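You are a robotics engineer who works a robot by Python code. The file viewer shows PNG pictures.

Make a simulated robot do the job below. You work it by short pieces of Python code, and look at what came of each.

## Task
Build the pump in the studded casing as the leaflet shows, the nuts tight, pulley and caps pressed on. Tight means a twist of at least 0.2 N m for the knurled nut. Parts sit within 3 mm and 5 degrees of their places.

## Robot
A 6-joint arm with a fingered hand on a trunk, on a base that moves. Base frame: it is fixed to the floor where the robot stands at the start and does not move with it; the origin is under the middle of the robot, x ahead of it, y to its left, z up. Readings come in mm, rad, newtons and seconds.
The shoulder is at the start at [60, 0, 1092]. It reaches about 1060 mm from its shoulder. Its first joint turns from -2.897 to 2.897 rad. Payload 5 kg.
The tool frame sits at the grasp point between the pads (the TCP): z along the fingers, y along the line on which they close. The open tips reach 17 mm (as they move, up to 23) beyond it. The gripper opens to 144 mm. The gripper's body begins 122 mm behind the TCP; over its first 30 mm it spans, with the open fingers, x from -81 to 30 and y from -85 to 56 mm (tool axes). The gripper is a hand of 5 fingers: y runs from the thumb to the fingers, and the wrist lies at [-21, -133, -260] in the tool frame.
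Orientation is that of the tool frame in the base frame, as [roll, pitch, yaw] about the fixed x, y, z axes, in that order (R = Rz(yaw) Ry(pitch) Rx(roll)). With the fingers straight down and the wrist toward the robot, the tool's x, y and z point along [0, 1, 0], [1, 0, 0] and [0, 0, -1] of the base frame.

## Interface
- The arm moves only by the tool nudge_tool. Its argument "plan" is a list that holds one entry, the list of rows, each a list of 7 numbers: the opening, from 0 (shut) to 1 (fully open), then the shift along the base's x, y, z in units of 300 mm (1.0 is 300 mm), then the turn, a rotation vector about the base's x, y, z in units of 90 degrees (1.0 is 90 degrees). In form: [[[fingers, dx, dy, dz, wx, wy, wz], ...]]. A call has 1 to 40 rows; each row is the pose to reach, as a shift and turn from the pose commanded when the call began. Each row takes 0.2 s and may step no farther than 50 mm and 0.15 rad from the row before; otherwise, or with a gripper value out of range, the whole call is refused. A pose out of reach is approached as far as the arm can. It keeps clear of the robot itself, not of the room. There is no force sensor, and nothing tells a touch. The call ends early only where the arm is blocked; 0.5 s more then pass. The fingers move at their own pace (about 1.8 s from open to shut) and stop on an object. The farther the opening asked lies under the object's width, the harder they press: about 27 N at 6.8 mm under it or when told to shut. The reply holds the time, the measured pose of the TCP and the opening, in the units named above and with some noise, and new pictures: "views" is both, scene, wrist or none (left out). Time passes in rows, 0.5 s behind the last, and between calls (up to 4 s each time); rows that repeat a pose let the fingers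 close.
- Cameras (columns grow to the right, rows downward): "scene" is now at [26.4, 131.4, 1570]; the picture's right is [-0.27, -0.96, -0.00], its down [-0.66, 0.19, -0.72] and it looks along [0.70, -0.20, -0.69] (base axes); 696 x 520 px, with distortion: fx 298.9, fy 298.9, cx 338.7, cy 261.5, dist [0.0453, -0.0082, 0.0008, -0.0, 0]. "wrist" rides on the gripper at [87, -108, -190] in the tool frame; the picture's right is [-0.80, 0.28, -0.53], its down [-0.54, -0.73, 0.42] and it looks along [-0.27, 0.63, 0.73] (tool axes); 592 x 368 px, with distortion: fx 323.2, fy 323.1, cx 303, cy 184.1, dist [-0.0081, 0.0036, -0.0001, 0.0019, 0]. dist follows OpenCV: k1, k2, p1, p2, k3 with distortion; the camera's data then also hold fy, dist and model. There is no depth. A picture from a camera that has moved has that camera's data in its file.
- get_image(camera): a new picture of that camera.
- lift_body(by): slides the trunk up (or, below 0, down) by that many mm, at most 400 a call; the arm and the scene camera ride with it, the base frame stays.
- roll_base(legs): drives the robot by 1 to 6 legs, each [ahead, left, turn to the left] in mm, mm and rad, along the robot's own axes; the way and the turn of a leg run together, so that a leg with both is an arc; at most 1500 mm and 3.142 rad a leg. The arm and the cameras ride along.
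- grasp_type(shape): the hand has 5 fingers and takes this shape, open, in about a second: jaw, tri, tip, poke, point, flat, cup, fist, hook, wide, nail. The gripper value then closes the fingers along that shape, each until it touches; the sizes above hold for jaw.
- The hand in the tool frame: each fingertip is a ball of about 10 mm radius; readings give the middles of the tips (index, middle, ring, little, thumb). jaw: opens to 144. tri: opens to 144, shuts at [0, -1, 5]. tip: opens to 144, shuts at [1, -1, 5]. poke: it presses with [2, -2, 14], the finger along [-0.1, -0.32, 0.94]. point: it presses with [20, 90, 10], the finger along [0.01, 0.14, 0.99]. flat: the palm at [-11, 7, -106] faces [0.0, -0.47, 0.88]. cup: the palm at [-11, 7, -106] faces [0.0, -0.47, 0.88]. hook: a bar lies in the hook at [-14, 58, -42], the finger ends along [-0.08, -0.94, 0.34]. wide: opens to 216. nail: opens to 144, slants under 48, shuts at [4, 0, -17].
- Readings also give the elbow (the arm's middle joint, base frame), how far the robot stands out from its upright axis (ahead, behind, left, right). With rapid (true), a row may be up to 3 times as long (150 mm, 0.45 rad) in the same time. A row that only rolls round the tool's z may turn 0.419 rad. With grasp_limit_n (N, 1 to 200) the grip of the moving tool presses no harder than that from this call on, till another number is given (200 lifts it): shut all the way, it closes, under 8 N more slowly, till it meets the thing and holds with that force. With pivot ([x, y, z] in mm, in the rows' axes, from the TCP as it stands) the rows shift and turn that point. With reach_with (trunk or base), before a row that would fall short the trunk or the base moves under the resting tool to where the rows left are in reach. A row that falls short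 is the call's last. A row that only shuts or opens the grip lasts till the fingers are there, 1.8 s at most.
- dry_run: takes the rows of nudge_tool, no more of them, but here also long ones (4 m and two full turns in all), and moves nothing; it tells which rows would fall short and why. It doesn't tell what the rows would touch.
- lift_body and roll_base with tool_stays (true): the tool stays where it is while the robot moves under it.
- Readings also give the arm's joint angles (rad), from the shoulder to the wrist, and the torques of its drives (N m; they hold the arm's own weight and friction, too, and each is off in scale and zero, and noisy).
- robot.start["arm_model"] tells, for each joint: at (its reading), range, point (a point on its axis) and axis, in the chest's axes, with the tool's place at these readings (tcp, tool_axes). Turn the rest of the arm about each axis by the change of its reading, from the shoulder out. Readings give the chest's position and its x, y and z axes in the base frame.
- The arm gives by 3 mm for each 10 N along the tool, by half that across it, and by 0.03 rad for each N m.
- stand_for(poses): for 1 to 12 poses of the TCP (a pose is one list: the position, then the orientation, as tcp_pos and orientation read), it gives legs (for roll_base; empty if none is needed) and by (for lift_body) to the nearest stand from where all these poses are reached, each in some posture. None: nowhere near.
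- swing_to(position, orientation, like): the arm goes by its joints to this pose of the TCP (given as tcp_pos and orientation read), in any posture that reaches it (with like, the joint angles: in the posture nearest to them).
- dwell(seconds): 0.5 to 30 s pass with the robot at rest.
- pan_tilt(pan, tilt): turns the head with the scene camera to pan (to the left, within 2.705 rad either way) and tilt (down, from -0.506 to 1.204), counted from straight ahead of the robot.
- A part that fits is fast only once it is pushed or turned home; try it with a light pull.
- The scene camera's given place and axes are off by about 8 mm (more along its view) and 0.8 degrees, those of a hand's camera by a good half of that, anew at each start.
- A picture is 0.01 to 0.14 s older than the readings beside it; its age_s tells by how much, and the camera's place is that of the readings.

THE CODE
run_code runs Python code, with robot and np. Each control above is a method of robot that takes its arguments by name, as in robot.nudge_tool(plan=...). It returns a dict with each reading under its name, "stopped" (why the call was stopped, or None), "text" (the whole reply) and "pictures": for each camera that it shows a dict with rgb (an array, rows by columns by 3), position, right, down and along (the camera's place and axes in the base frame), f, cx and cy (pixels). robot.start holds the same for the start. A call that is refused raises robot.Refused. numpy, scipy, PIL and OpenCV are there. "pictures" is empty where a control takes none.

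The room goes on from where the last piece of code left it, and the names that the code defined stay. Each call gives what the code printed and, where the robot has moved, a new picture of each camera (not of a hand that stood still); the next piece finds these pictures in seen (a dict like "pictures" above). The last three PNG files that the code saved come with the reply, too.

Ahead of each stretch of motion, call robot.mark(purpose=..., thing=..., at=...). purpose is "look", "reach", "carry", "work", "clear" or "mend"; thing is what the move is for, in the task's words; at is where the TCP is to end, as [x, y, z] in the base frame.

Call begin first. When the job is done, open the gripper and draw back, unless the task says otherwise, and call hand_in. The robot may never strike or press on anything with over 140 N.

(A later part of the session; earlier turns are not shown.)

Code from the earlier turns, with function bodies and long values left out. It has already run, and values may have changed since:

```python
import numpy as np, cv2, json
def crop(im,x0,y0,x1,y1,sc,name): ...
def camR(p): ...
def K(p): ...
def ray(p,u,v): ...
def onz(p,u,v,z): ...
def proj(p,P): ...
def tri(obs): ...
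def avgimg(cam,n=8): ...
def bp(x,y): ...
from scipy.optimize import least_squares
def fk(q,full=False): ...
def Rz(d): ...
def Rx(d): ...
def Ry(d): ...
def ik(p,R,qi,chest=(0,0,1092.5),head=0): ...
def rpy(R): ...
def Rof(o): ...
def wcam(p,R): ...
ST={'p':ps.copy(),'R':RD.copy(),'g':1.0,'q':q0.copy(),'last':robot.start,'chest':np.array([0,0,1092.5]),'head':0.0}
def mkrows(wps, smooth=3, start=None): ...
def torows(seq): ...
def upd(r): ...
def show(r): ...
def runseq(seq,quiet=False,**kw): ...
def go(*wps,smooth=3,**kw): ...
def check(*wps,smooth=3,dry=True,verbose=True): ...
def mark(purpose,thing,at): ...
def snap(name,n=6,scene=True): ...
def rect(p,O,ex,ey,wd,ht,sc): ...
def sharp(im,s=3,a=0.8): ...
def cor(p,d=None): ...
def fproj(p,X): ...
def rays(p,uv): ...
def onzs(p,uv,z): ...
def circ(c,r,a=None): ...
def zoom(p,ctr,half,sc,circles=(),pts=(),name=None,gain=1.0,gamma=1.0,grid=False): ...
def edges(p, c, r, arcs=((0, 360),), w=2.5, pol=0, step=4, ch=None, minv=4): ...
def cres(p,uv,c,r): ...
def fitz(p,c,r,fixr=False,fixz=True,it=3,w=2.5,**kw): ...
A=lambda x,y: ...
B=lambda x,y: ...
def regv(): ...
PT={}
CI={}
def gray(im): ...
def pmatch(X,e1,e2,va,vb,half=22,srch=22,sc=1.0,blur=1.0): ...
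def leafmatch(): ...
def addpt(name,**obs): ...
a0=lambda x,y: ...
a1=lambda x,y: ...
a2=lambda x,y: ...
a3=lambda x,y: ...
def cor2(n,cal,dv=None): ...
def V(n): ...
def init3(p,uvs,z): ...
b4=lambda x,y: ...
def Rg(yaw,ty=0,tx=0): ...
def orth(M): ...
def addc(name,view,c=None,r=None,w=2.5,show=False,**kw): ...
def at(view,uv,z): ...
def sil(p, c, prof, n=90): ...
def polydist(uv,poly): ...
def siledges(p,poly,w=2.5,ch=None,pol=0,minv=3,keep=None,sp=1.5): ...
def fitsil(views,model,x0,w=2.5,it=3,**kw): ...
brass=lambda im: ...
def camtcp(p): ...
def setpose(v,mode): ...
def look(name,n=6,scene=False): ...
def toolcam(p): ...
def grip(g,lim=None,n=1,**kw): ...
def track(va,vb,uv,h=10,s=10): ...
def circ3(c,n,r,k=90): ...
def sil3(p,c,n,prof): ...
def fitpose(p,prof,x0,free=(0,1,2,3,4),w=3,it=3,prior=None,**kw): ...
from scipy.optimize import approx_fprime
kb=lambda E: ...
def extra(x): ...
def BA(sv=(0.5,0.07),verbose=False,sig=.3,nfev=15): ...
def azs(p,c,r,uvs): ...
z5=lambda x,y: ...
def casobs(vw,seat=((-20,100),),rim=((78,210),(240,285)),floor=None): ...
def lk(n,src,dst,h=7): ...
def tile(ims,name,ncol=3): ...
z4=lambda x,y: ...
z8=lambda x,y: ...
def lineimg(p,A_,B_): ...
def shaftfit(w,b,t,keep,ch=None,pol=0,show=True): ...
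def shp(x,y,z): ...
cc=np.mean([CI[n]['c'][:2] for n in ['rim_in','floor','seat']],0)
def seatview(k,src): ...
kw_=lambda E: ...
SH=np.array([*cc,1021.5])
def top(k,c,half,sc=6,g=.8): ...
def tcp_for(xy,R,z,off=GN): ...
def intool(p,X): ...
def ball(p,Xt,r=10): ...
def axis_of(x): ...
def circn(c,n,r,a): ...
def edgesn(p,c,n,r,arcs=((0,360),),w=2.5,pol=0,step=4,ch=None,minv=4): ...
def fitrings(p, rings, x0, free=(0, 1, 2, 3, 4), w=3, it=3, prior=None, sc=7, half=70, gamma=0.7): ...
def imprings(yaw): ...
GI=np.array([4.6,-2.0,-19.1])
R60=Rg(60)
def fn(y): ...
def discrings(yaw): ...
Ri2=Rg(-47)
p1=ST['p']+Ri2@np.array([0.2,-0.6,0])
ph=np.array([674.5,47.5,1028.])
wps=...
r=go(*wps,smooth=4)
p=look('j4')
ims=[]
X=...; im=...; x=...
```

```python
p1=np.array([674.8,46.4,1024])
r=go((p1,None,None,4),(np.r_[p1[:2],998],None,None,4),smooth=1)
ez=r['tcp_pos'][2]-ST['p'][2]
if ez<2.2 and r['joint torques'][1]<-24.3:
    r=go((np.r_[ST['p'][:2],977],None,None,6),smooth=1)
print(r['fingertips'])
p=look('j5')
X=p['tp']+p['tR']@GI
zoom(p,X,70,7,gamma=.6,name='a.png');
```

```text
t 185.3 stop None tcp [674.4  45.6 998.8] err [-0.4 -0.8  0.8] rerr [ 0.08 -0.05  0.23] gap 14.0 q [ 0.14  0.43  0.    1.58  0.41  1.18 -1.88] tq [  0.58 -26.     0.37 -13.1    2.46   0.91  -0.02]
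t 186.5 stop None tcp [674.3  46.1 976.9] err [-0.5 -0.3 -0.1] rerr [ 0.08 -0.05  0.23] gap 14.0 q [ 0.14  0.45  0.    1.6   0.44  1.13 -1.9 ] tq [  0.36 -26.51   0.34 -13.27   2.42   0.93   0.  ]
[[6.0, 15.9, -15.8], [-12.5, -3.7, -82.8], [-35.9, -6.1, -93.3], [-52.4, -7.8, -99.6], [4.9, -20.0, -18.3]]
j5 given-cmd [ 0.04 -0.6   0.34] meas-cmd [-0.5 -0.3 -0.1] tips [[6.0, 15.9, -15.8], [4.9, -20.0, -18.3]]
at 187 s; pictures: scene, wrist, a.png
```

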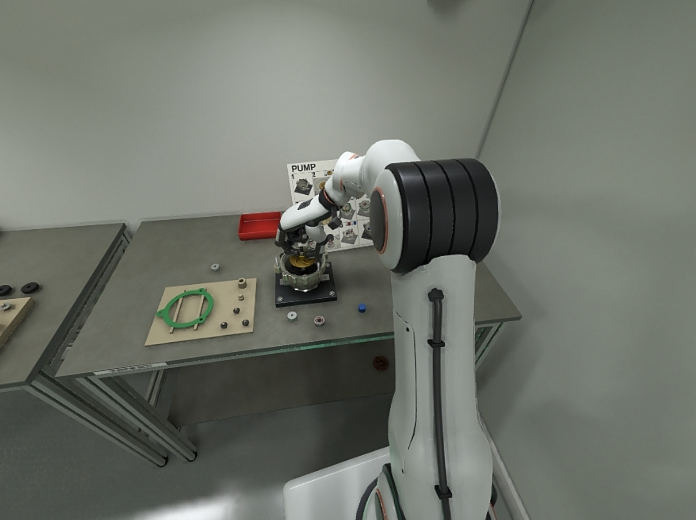

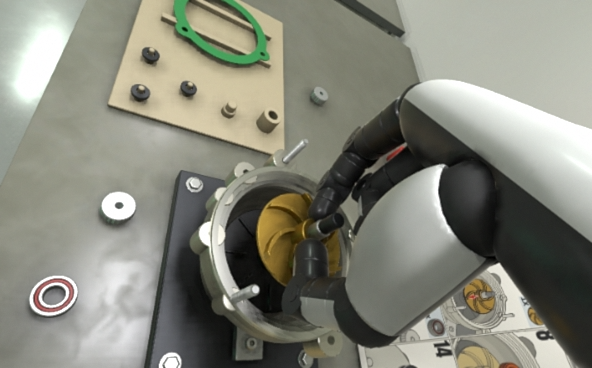

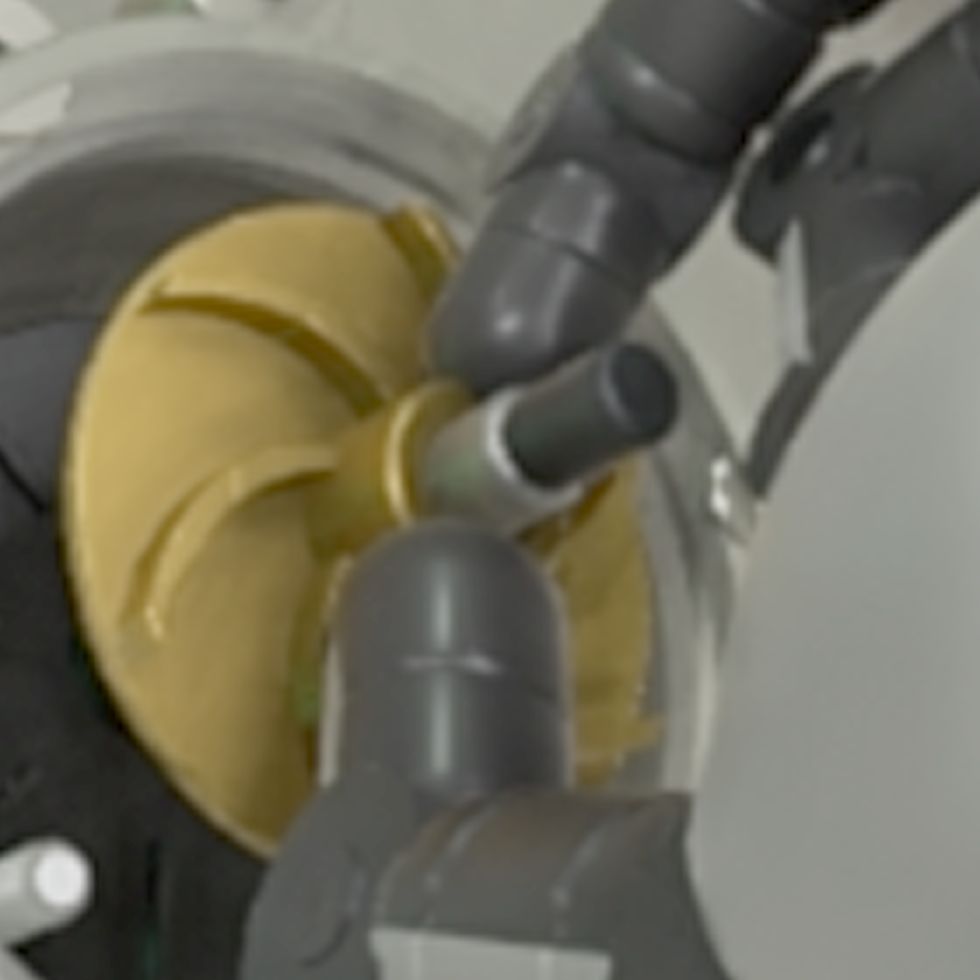

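```python
mark('clear','second impeller',ST['p']+[0,0,62])
r=grip(0.21,n=1)
r=go((ST['p']+[0,0,62],None,0.25,22),smooth=2)
p=look('j6',scene=True)
x,im=fitrings(p,[(36.2,-15.9,dict(pol=-1,ch=[1,0,-1],arcs=((-70,290),),step=3))],np.r_[cc,955,0,0],free=(0,1,2),w=4,sc=6)
w=V('w:d1')
xo,Eo=fitsil([w,V('w:d2')],lambda x:(x[:2],[(x[2]-1,862.3),(x[2],863.3),(x[2],x[3]-1),(x[2]-1,x[3])]),[494,-242.5,15,872],ch=[1,0,-1],pol=-1,w=4,keep=lambda E:E[:,0]>6)
tile([im,zoom(w,np.r_[xo[:2],868],35,12,circles=[(np.r_[xo[:2],xo[3]-1],xo[2]),(np.r_[xo[:2],863.3],xo[2]),(np.r_[xo[:2],xo[3]-1.5],7.2)])],'a.png',2)
```

```text
t 187.9 stop None tcp [673.3  47.5 976.6] err [-1.5  1.1 -0.4] rerr [ 0.08 -0.05  0.23] gap 31.2 q [ 0.14  0.45  0.    1.6   0.44  1.13 -1.9 ] tq [  0.11 -25.33   0.37 -12.65   2.2    0.88   0.  ]
t 189.1 stop None tcp [ 674.3   46.9 1039. ] err [-0.5  0.5  0. ] rerr [ 0.05 -0.1   0.23] gap 35.0 q [ 0.14  0.39  0.    1.53  0.35  1.25 -1.84] tq [  0.05 -24.3    0.44 -13.5    2.19   0.84   0.06]
j6 given-cmd [-0.41  1.3   1.5 ] meas-cmd [-0.5  0.5  0. ] tips [[3.3, 27.7, -15.7], [2.7, -28.5, -17.9]]
pose [669.21  47.59 955.17   0.     0.  ] tool [ 4.83 -2.26 84.28] n [111] med 0.14
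fit [ 493.3  -243.2    13.01  872.47] n [88, 83] med 0.26
at 189 s; pictures: scene, wrist, a.png
```

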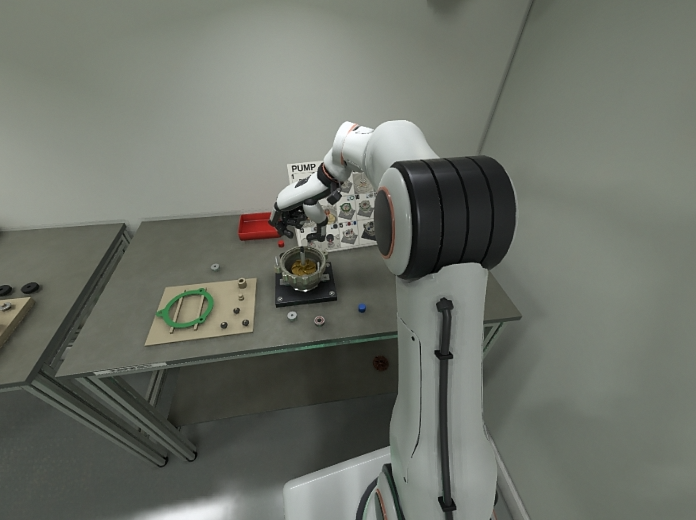

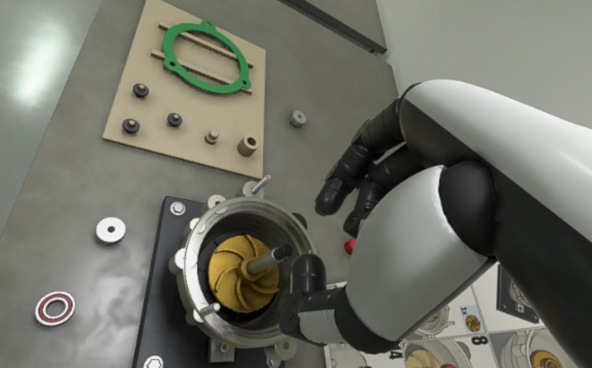

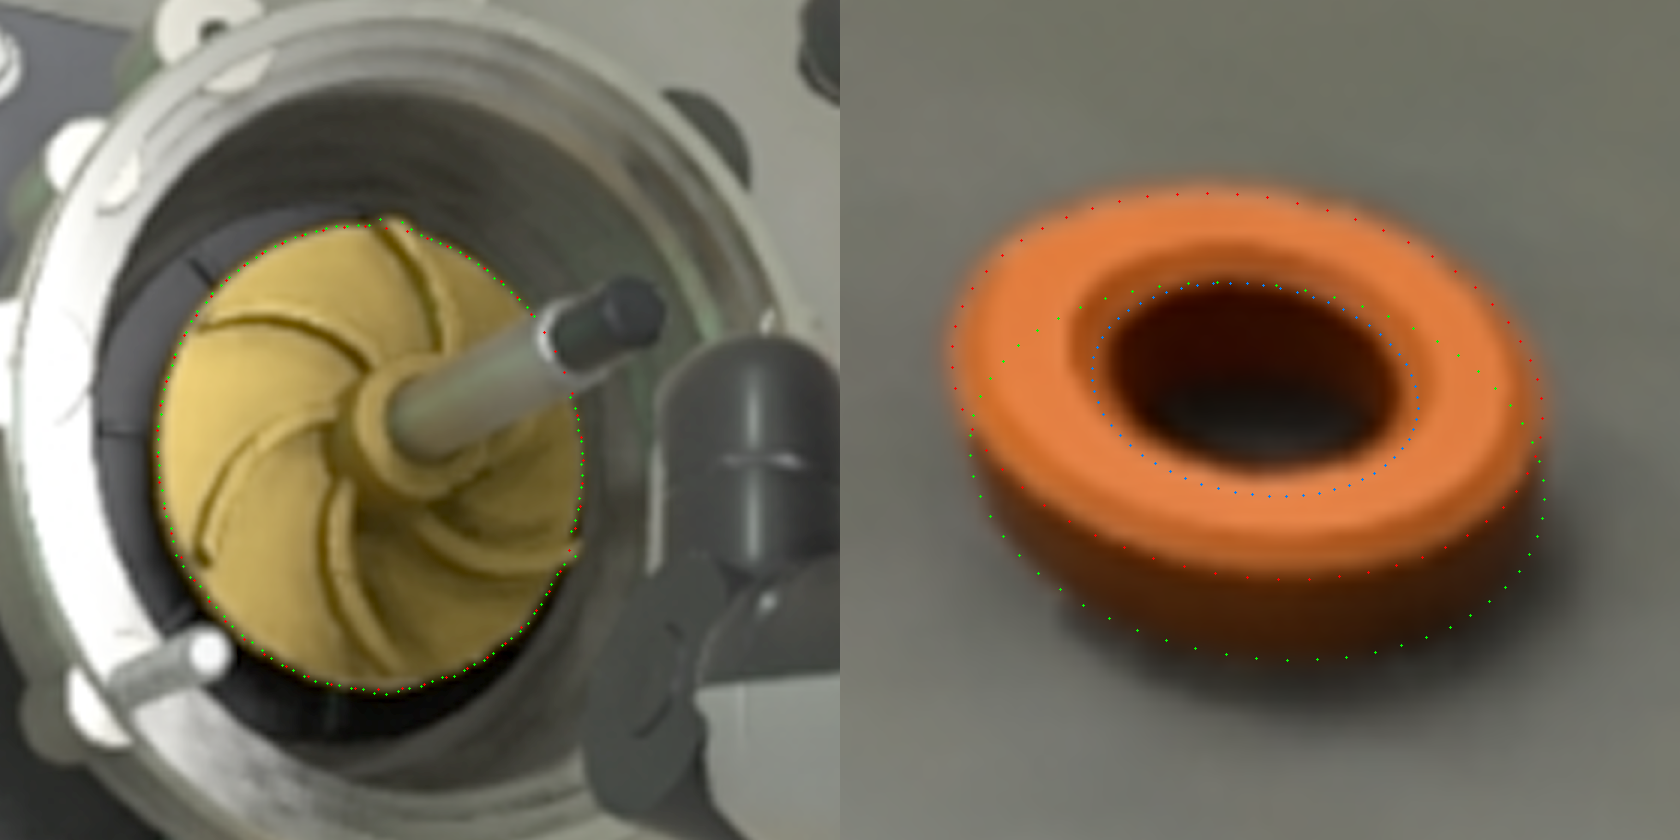

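```python
og=xo[:2].copy()
for yaw in (15,30,45):
    Ro=Rg(yaw); ph=tcp_for(og,Ro,885,off=(4,-1.2,0))
    wps=[([635,-40,1035],Rg(52),None,45),(ph+[18,28,50],Ro,None,46),(ph,Ro,0.26,24)]
    Q=check(*wps,dry=False); print(ik(ph-[0,0,29],Ro,Q[-1],ST['chest']))
```

```text
rows 14 maxerr 0.0 qend [ 0.77  0.26  0.    2.15  0.84  0.75 -2.06] min|q6| 0.75 maxdq [0.07 0.04 0.   0.09 0.06 0.08 0.07]
(array([ 0.77,  0.32,  0.  ,  2.15,  0.94,  0.71, -2.15]), np.float64(2.819393925928933e-12))
rows 14 maxerr 0.0 qend [ 0.79  0.34  0.    2.03  0.66  0.96 -2.23] min|q6| 0.96 maxdq [0.07 0.03 0.   0.07 0.04 0.04 0.05]
(array([ 0.79,  0.39,  0.  ,  2.04,  0.73,  0.91, -2.29]), np.float64(2.2037124040146576e-13))
rows 14 maxerr 0.0 qend [ 0.78  0.42  0.    1.92  0.49  1.16 -2.41] min|q6| 1.16 maxdq [0.07 0.03 0.   0.05 0.02 0.01 0.07]
(array([ 0.78,  0.47,  0.  ,  1.92,  0.54,  1.11, -2.44]), np.float64(2.202612986851641e-13))
at 189 s; pictures: none, as the robot has not moved
```

```python
Ro=Rg(30); ph=tcp_for(og,Ro,878,off=(4,-1.2,0))
mark('reach','orange ring',[ph[0],ph[1],856])
r=go(([635,-40,1035],Rg(52),None,45),(ph+[18,28,55],Ro,None,46),(ph,Ro,0.26,24))
p=look('o1',scene=True)
xo,Eo=fitsil([p],lambda x:(x[:2],[(12,862.3),(13,863.3),(13,871.3),(12,872.3)]),og,ch=[1,0,-1],pol=-1,w=4)
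print(xo,intool(p,np.r_[xo,872.3]))
zoom(p,np.r_[xo,868],60,8,circles=[(np.r_[xo,871.3],13),(np.r_[xo,863.3],13),(np.r_[xo,871],6.4)],gamma=.8,name='a.png');
```

```text
t 193.0 stop None tcp [ 495.6 -245.7  877.6] err [-0.74  0.97 -0.4 ] rerr [-0.12 -0.03  0.09] gap 36.6 q [ 0.79  0.35  0.    2.04  0.68  0.95 -2.25] tq [ -0.13 -21.01   0.17 -10.7    1.58   1.68   0.03]
o1 given-cmd [-0.28  0.18  0.2 ] meas-cmd [-0.74  0.97 -0.4 ] tips [[3.7, 28.2, -14.8], [2.7, -28.5, -17.9]]
fit [ 493.07 -242.01] n [61] med 0.24
[ 493.07 -242.01] [ 5.03 -0.37  5.58]
at 193 s; pictures: scene, wrist, a.png
```

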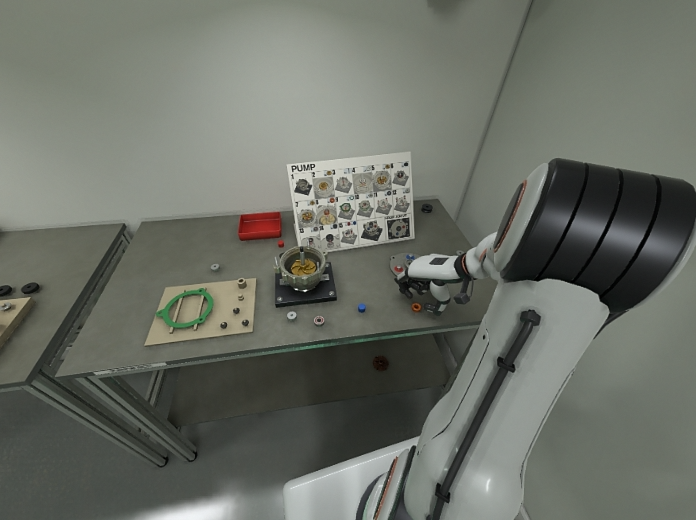

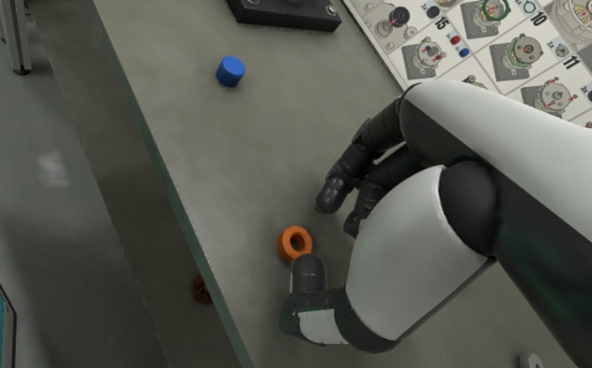

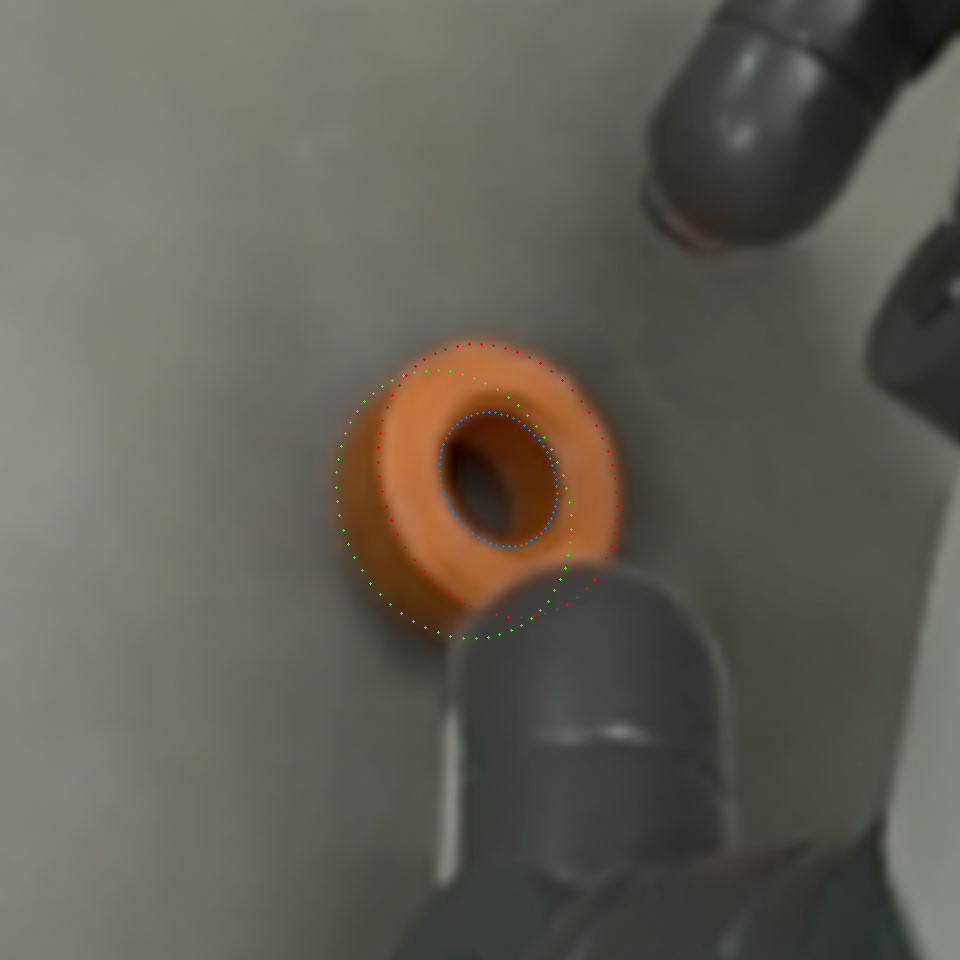

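```python
pg=ST['p']+Ro@np.array([1.2,0.8,0]); pg[2]=854.3
r=go((pg+[0,0,5],None,0.25,9),(pg,None,None,3),smooth=1)
p1=pg.copy(); 
if r['tcp_pos'][2]-pg[2]>1.8: p1[2]+=0.8
r=runseq([(p1,Ro,0.0)]*6,grasp_limit_n=12); print(r['fingertips'])
mark('carry','orange ring',[cc[0],cc[1],977])
r=go((ST['p']+[0,0,4],None,None,2),(ST['p']+[0,0,15],None,None,5.5),smooth=1); print(r['fingertips'])
p=look('o2')
X=p['tp']+p['tR']@np.array([4,-1.5,-17])
zoom(p,X,50,9,circles=[(X-[0,0,1],13),(X-[0,0,9],13),(X-[0,0,1.3],6.4)],gamma=.8,name='a.png');
```

```text
t 194.3 stop None tcp [ 496.  -245.4  855. ] err [-0.43 -0.17  0.7 ] rerr [-0.07  0.    0.09] gap 35.9 q [ 0.78  0.39  0.    2.05  0.73  0.91 -2.29] tq [  0.06 -21.45   0.    -9.47   1.49   1.85   0.01]
t 196.5 stop None tcp [ 495.9 -245.2  854.9] err [-0.53  0.03  0.6 ] rerr [-0.12 -0.03  0.09] gap 18.7 q [ 0.78  0.39  0.    2.05  0.73  0.91 -2.29] tq [  0.23 -21.01   0.29 -10.25   1.59   1.89   0.02]
[[3.5, 18.1, -15.6], [-12.2, -3.0, -83.4], [-36.8, -7.2, -91.7], [-52.0, -8.4, -99.8], [2.3, -22.9, -18.7]]
t 197.8 stop None tcp [ 495.6 -245.5  869.7] err [-0.83 -0.27  0.4 ] rerr [-0.12 -0.03  0.09] gap 18.7 q [ 0.78  0.36  0.    2.04  0.7   0.93 -2.26] tq [  0.26 -20.58   0.09 -10.53   1.57   1.92   0.05]
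[[3.5, 18.1, -15.6], [-12.2, -3.0, -83.4], [-36.3, -6.8, -93.3], [-52.0, -8.4, -99.8], [2.3, -22.9, -18.7]]
o2 given-cmd [0.85 0.25 0.26] meas-cmd [-0.83 -0.27  0.4 ] tips [[3.5, 18.1, -15.6], [2.3, -22.9, -18.7]]
at 198 s; pictures: scene, wrist, a.png
```

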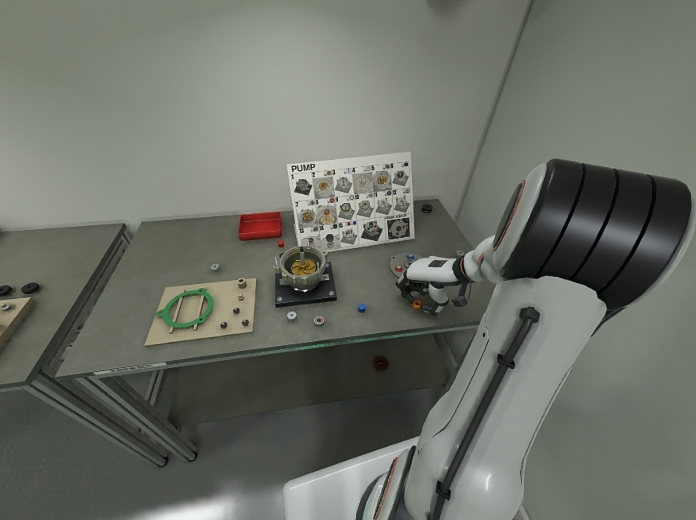

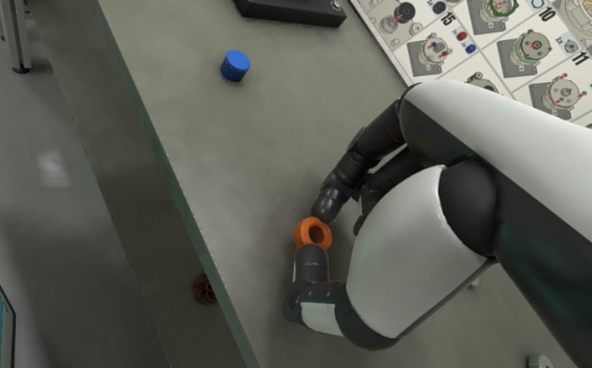

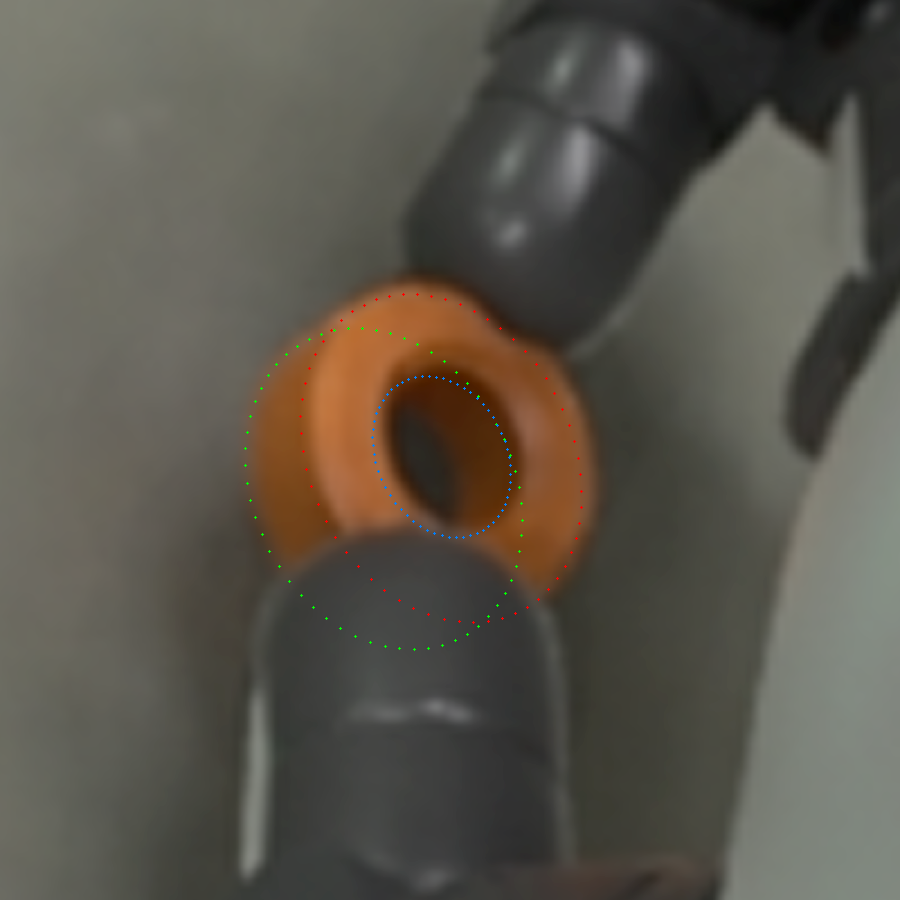

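```python
GO=np.array([3.4,-2.0,-18.])
ph=tcp_for([669.2,48.2],R60,1023,off=GO)+[0,0.3,0]
wps=[(ST['p']+[2,3,35],None,None,18),([560,-150,990],Rg(42),None,40),(ph+[-22,-40,12],R60,None,42),(ph,None,None,16)]
r=go(*wps,smooth=3); print(r['fingertips'])
p=look('o3')
X=p['tp']+p['tR']@GO
oprof=[(12,0),(13,-1),(13,-9),(12,-10)]
def notfing(p):
    cs=[fproj(p,p['tp']+p['tR']@t) for t in p['tips'][[0,4]]]
    return lambda E:(np.linalg.norm(E-cs[0],axis=1)>17)&(np.linalg.norm(E-cs[1],axis=1)>20)
x,E=fitpose(p,oprof,np.r_[X,0,0],free=(0,1,3,4),keep=notfing(p),ch=[1,0,-1],pol=-1,prior=lambda z:z[3:5]/6)
print(intool(p,x[:3]),'bottom',x[:3]-10*axis_of(x))
zoom(p,X,50,9,circles=[(x[:3]-[0,0,1],13),(x[:3]-[0,0,1.3],6.4),(SH,5),(SH-[0,0,14.5],6)],pts=list(E),gamma=.7,name='a.png');
```

```text
t 201.8 stop None tcp [ 672.4   49.7 1022.5] err [-0.74  1.77 -0.5 ] rerr [-0.09 -0.08 -0.17] gap 18.7 q [ 0.14  0.4   0.    1.56  0.37  1.21 -1.84] tq [  0.47 -25.09   0.12 -13.12   2.3    0.79  -0.06]
[[3.5, 18.1, -15.6], [-12.2, -3.0, -83.4], [-36.3, -6.8, -93.3], [-52.0, -8.4, -99.8], [2.3, -22.9, -18.7]]
o3 given-cmd [ 0.57  0.66 -0.91] meas-cmd [-0.74  1.77 -0.5 ] tips [[3.5, 18.1, -15.6], [2.3, -22.9, -18.7]]
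pose [ 668.41   49.81 1040.49   -1.95   -0.32] n 40 med 0.13
[  4.37  -1.55 -18.  ] bottom [ 668.75   49.87 1030.5 ]
at 202 s; pictures: scene, wrist, a.png
```

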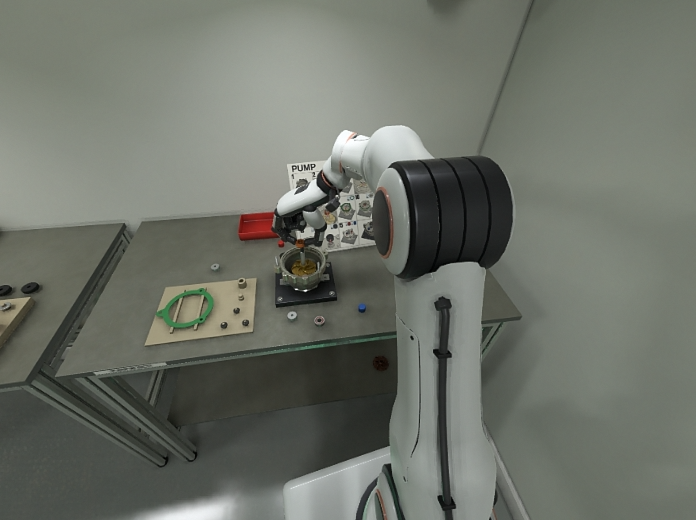

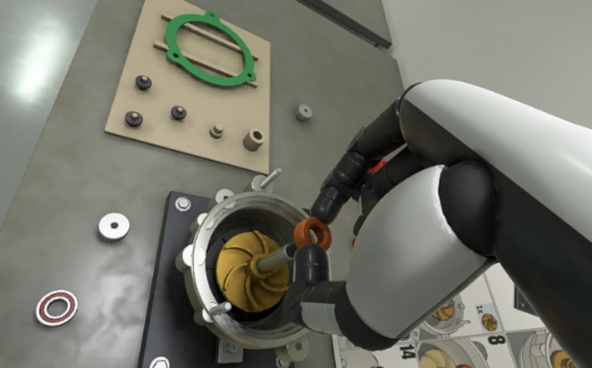

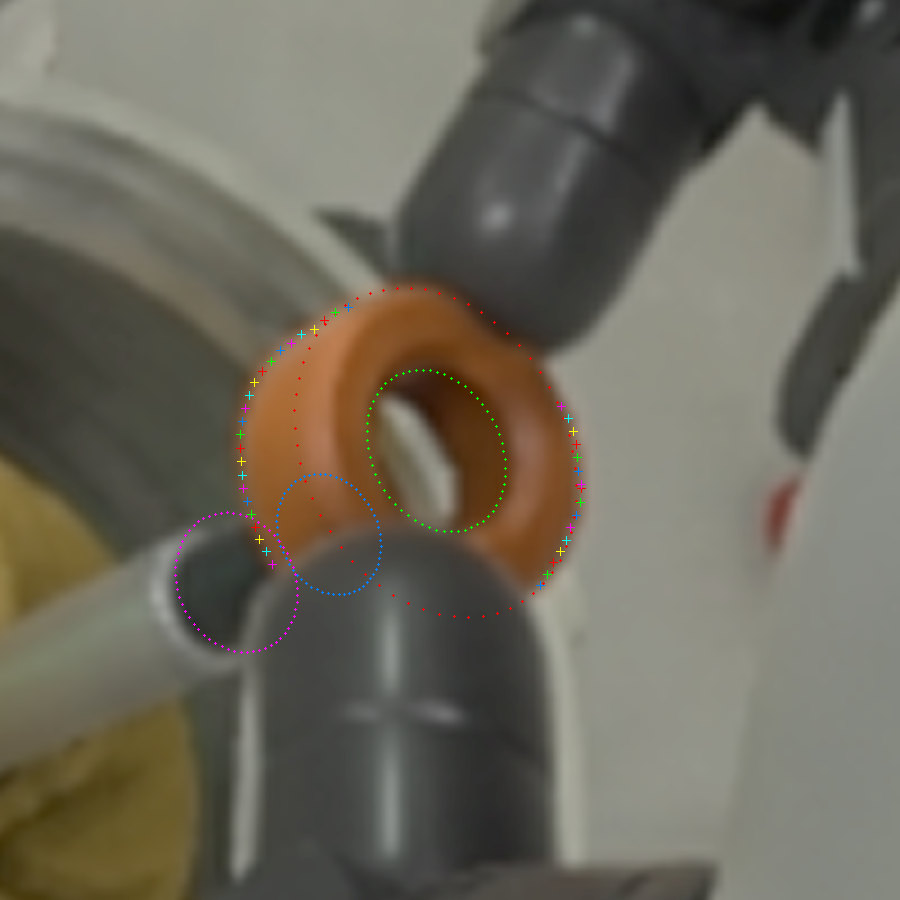

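```python
def shoulder(p,z=1005.5,arcs=((125,280),),show=True):
    c,r_,uv,e=fitz(p,np.r_[cc,z],6,fixr=True,pol=-1,arcs=arcs,step=6,w=3,minv=2);return c,uv
for k in ['w:i8','w:i11','w:d6','w:j6','w:o3']:
    w=V(k)
    E=siledges(w,sil(w,cc,[(6,965),(6,1003)]),w=3,sp=1)
    a,b=fproj(w,np.r_[cc,968]),fproj(w,np.r_[cc,1000]);t=(E-a)@(b-a)/((b-a)@(b-a));E=E[(t>0)&(t<1)]
    v=np.r_[cc-w['position'][:2]];v/=np.linalg.norm(v);n=np.array([-v[1],v[0]])
    fn=lambda y:polydist(E,sil(w,cc+n*y[0],[(y[1],960),(y[1],1006)]))
    s=least_squares(fn,[0.01,6],loss='cauchy',f_scale=.3,jac=lambda y:approx_fprime(y,fn,1e-3))
    print(k,'lateral',s.x,len(E),n)
print('ring lateral',(x[:3]-10*axis_of(x))[:2]@n-cc@n,'along',(x[:3]-10*axis_of(x))[:2]@v-cc@v)
```

```text
w:i8 lateral [0.74 5.45] 37 [-0.62  0.78]
w:i11 lateral [0.53 6.08] 38 [-0.39  0.92]
w:d6 lateral [0.51 6.14] 39 [-0.38  0.92]
w:j6 lateral [-0.19  6.3 ] 34 [-0.4   0.92]
w:o3 lateral [-0.06  6.14] 39 [-0.38  0.93]
ring lateral 1.7863451838044 along -0.2720819803209906
at 202 s; pictures: none, as the robot has not moved
```

```python
p1=ST['p']+np.r_[-1.6*n+0.2*v,-4]
r=go((p1,None,None,4),(np.r_[p1[:2],991],None,None,4),smooth=1)
p=look('o4')
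X=p['tp']+p['tR']@GO
zoom(p,X,50,9,circles=[(X-[0,0,1],13),(SH,5),(SH-[0,0,16],6)],gamma=.7,name='a.png');
```

```text
t 203.9 stop None tcp [673.1  46.2 991.9] err [-0.84 -0.33  0.9 ] rerr [-0.03  0.02 -0.17] gap 18.7 q [ 0.14  0.43  0.    1.59  0.42  1.15 -1.88] tq [  0.29 -25.19   0.47 -13.15   2.25   0.77  -0.01]
o4 given-cmd [-0.5  -0.13 -0.62] meas-cmd [-0.84 -0.33  0.9 ] tips [[5.4, 18.1, -15.9], [2.3, -22.9, -18.7]]
at 204 s; pictures: scene, wrist, a.png
```

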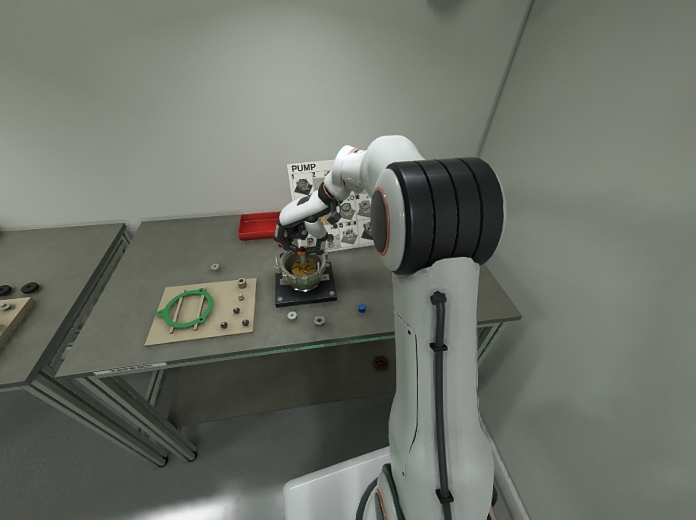

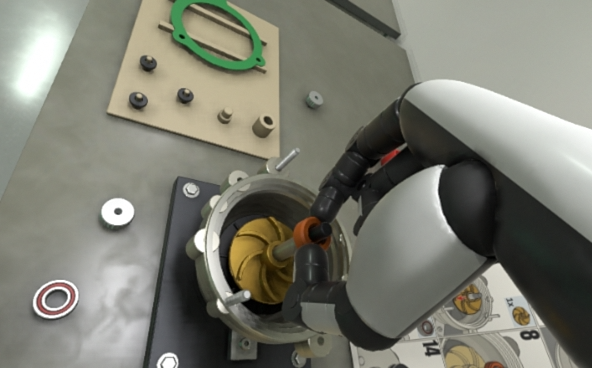

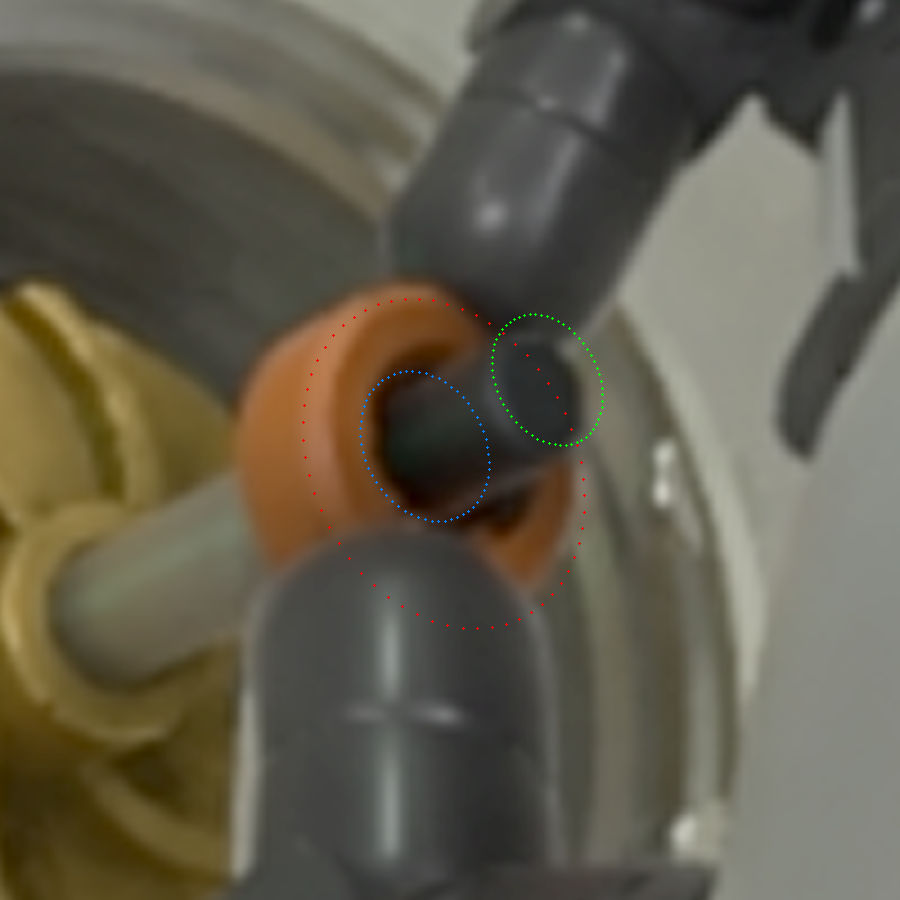

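```python
r=go((np.r_[ST['p'][:2]+[-0.4,0.3],976],None,None,5),smooth=1)
mark('clear','orange ring',ST['p']+[0,0,62])
r=grip(0.25,n=1)
r=go((ST['p']+[0,0,62],None,0.25,22),smooth=2)
p=look('o5',scene=True)
x,E=fitpose(p,oprof,np.r_[cc,965,0,0],free=(2,),ch=[1,-1.4,0],pol=-1,w=4)
tile([zoom(p,np.r_[cc,965],70,7,circles=[(x[:3]-[0,0,1],13),(x[:3]-[0,0,9],13),(SH,5)],gamma=.7),zoom(V('s:o5'),np.r_[cc,965],35,14,gamma=.7)],'a.png',2)
```

```text
t 205.0 stop None tcp [674.1  47.2 975.9] err [ 0.56  0.37 -0.1 ] rerr [-0.14 -0.05 -0.06] gap 18.7 q [ 0.14  0.45  0.    1.61  0.44  1.12 -1.89] tq [  0.03 -25.27   0.31 -12.71   2.26   0.81  -0.07]
t 206.7 stop None tcp [672.6  47.8 976.7] err [-0.94  0.97  0.7 ] rerr [-0.19 -0.02 -0.17] gap 36.0 q [ 0.14  0.44  0.    1.62  0.45  1.12 -1.9 ] tq [ -0.01 -25.22   0.14 -13.03   2.11   0.87   0.01]
t 207.9 stop None tcp [ 672.4   46.7 1039.3] err [-1.14 -0.13  1.3 ] rerr [-0.21 -0.07 -0.17] gap 36.0 q [ 0.14  0.39  0.    1.54  0.35  1.24 -1.83] tq [  0.21 -24.01   0.4  -13.74   2.23   0.82   0.03]
o5 given-cmd [-0.05 -0.68  0.15] meas-cmd [-1.14 -0.13  1.3 ] tips [[2.6, 28.1, -16.1], [2.8, -28.5, -17.7]]
pose [669.68  48.32 964.9    0.     0.  ] n 45 med 0.5
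at 208 s; pictures: scene, wrist, a.png
```

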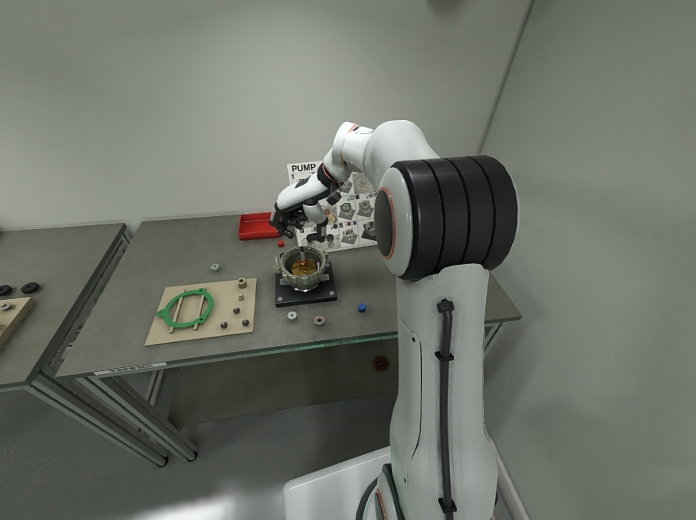

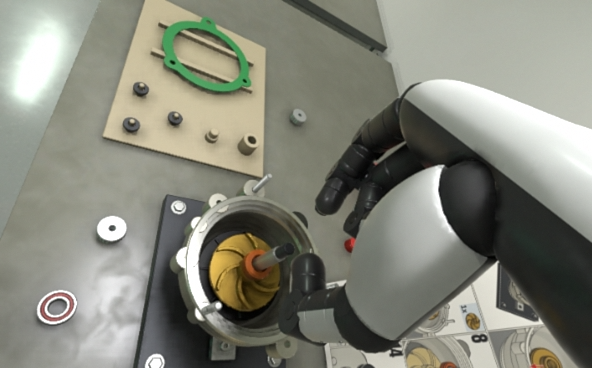

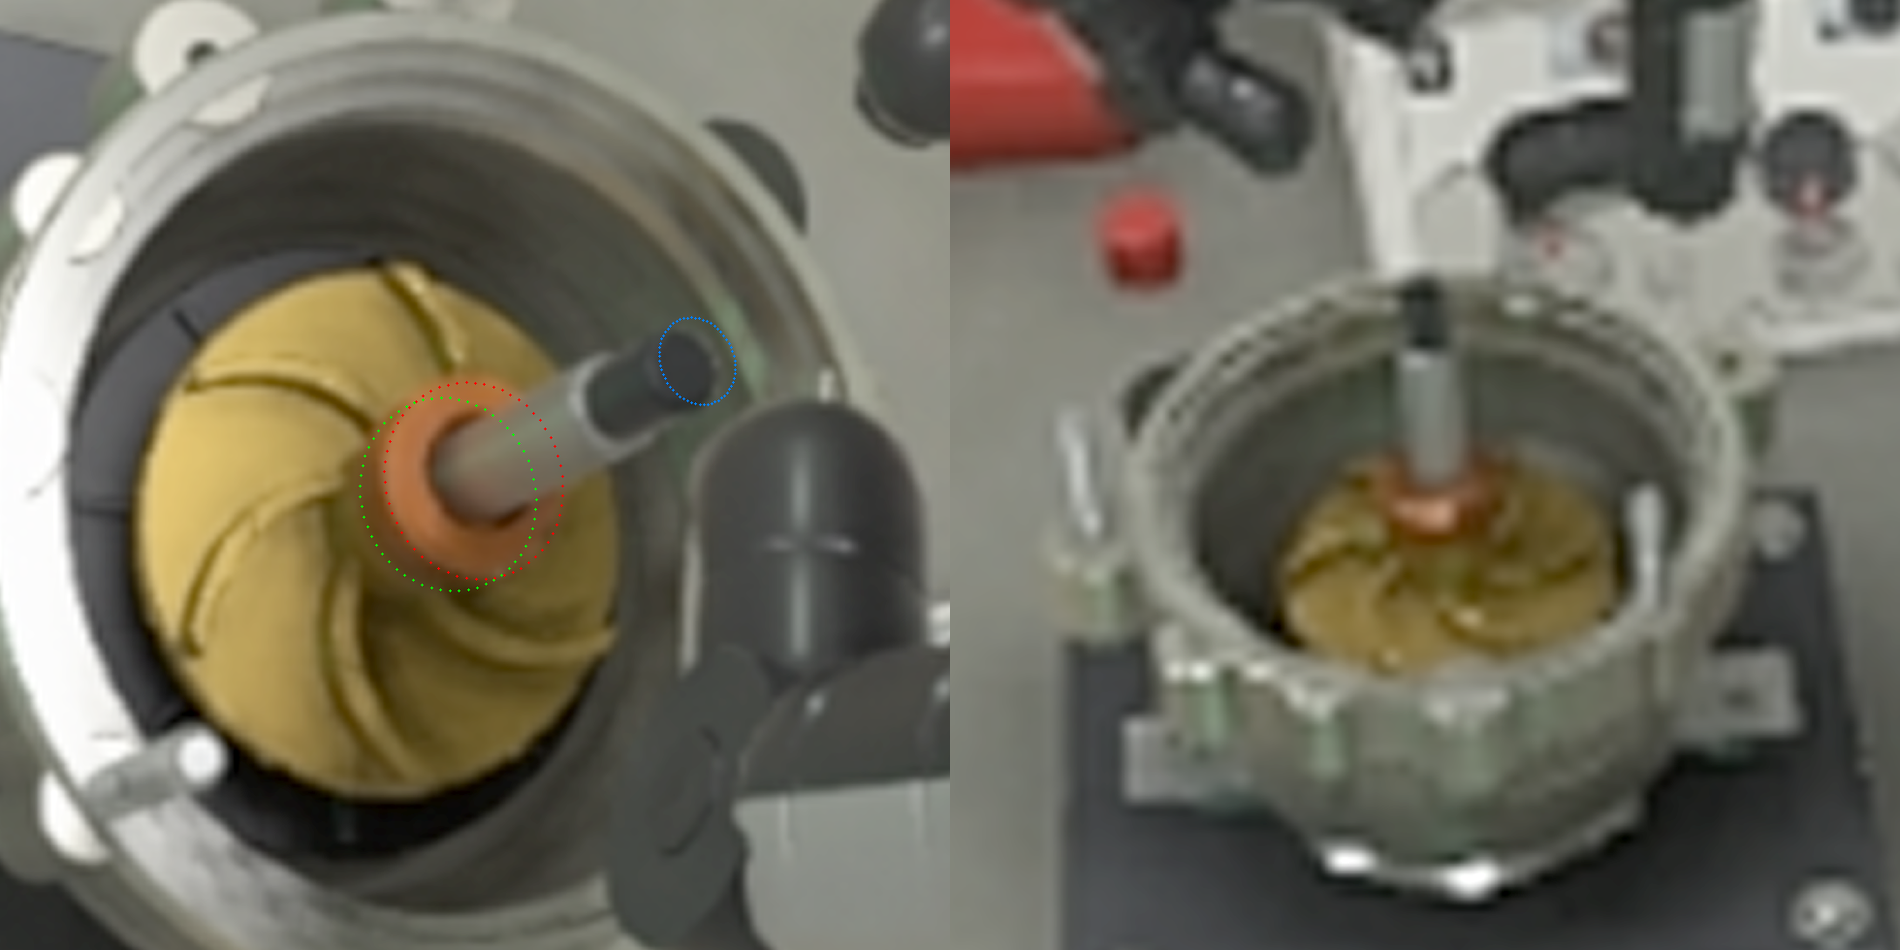

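```python
print([k for k in CI],[k for k in PT])
ims=[]
for k in ['w:o5','w:i8','w:th1','w:th3','w:th8','w:sh1','w:sh2','w:bush27','w:bush1']:
    try: ims.append(top(k,[666.5,384.5,876],105,3)); cv2.putText(ims[-1],k,(5,20),0,.7,(255,0,0),2)
    except Exception as e: print(k,e)
tile(ims,'a.png',3)
```

```text
['nutL', 'nutLh', 'shtop', 'red', 'rim_in', 'floor', 'seat', 'bore', 'thr', 'nutL2', 'i1b', 'blueT', 'bFR', 'brg_in', 'i1p'] ['L1_1', 'L1_2', 'L1_3', 'L2_0', 'L2_1', 'L2_2', 'L2_3', 'L2_4', 'L3_0', 'L3_1', 'L3_2', 'L3_3', 'L3_4', 'L3_5', 'L4_0', 'L4_1', 'L4_2', 'L4_3', 'L4_4', 'L4_5', 'L4_6', 'L5_0', 'L5_1', 'L5_2', 'L5_3', 'L5_4', 'L5_5', 'L5_6', 'L6_0', 'L6_2', 'L6_3', 'L6_4', 'L6_5', 'L6_6', 'L7_0', 'L7_1', 'L7_2', 'L7_3', 'L7_4', 'L7_5', 'L7_6', 'L8_1', 'L8_2', 'L8_3', 'L8_4', 'L8_5', 'L8_6', 'L9_1', 'L9_2', 'L9_3', 'L9_4', 'L9_5', 'L10_3', 'nutM', 'bearing', 'boltFR', 'boltBR', 'ear', 'boltFL', 'studL', 'studB', 'nutL', 'bush', 'red', 'shafttop', 'boardc', 'imp1', 'blue', 'orange', 'disc', 'covh1', 'covh2', 'studF', 'peg', 'w1p', 'imp2', 'pulley', 'orange2']
at 208 s; pictures: a.png
```

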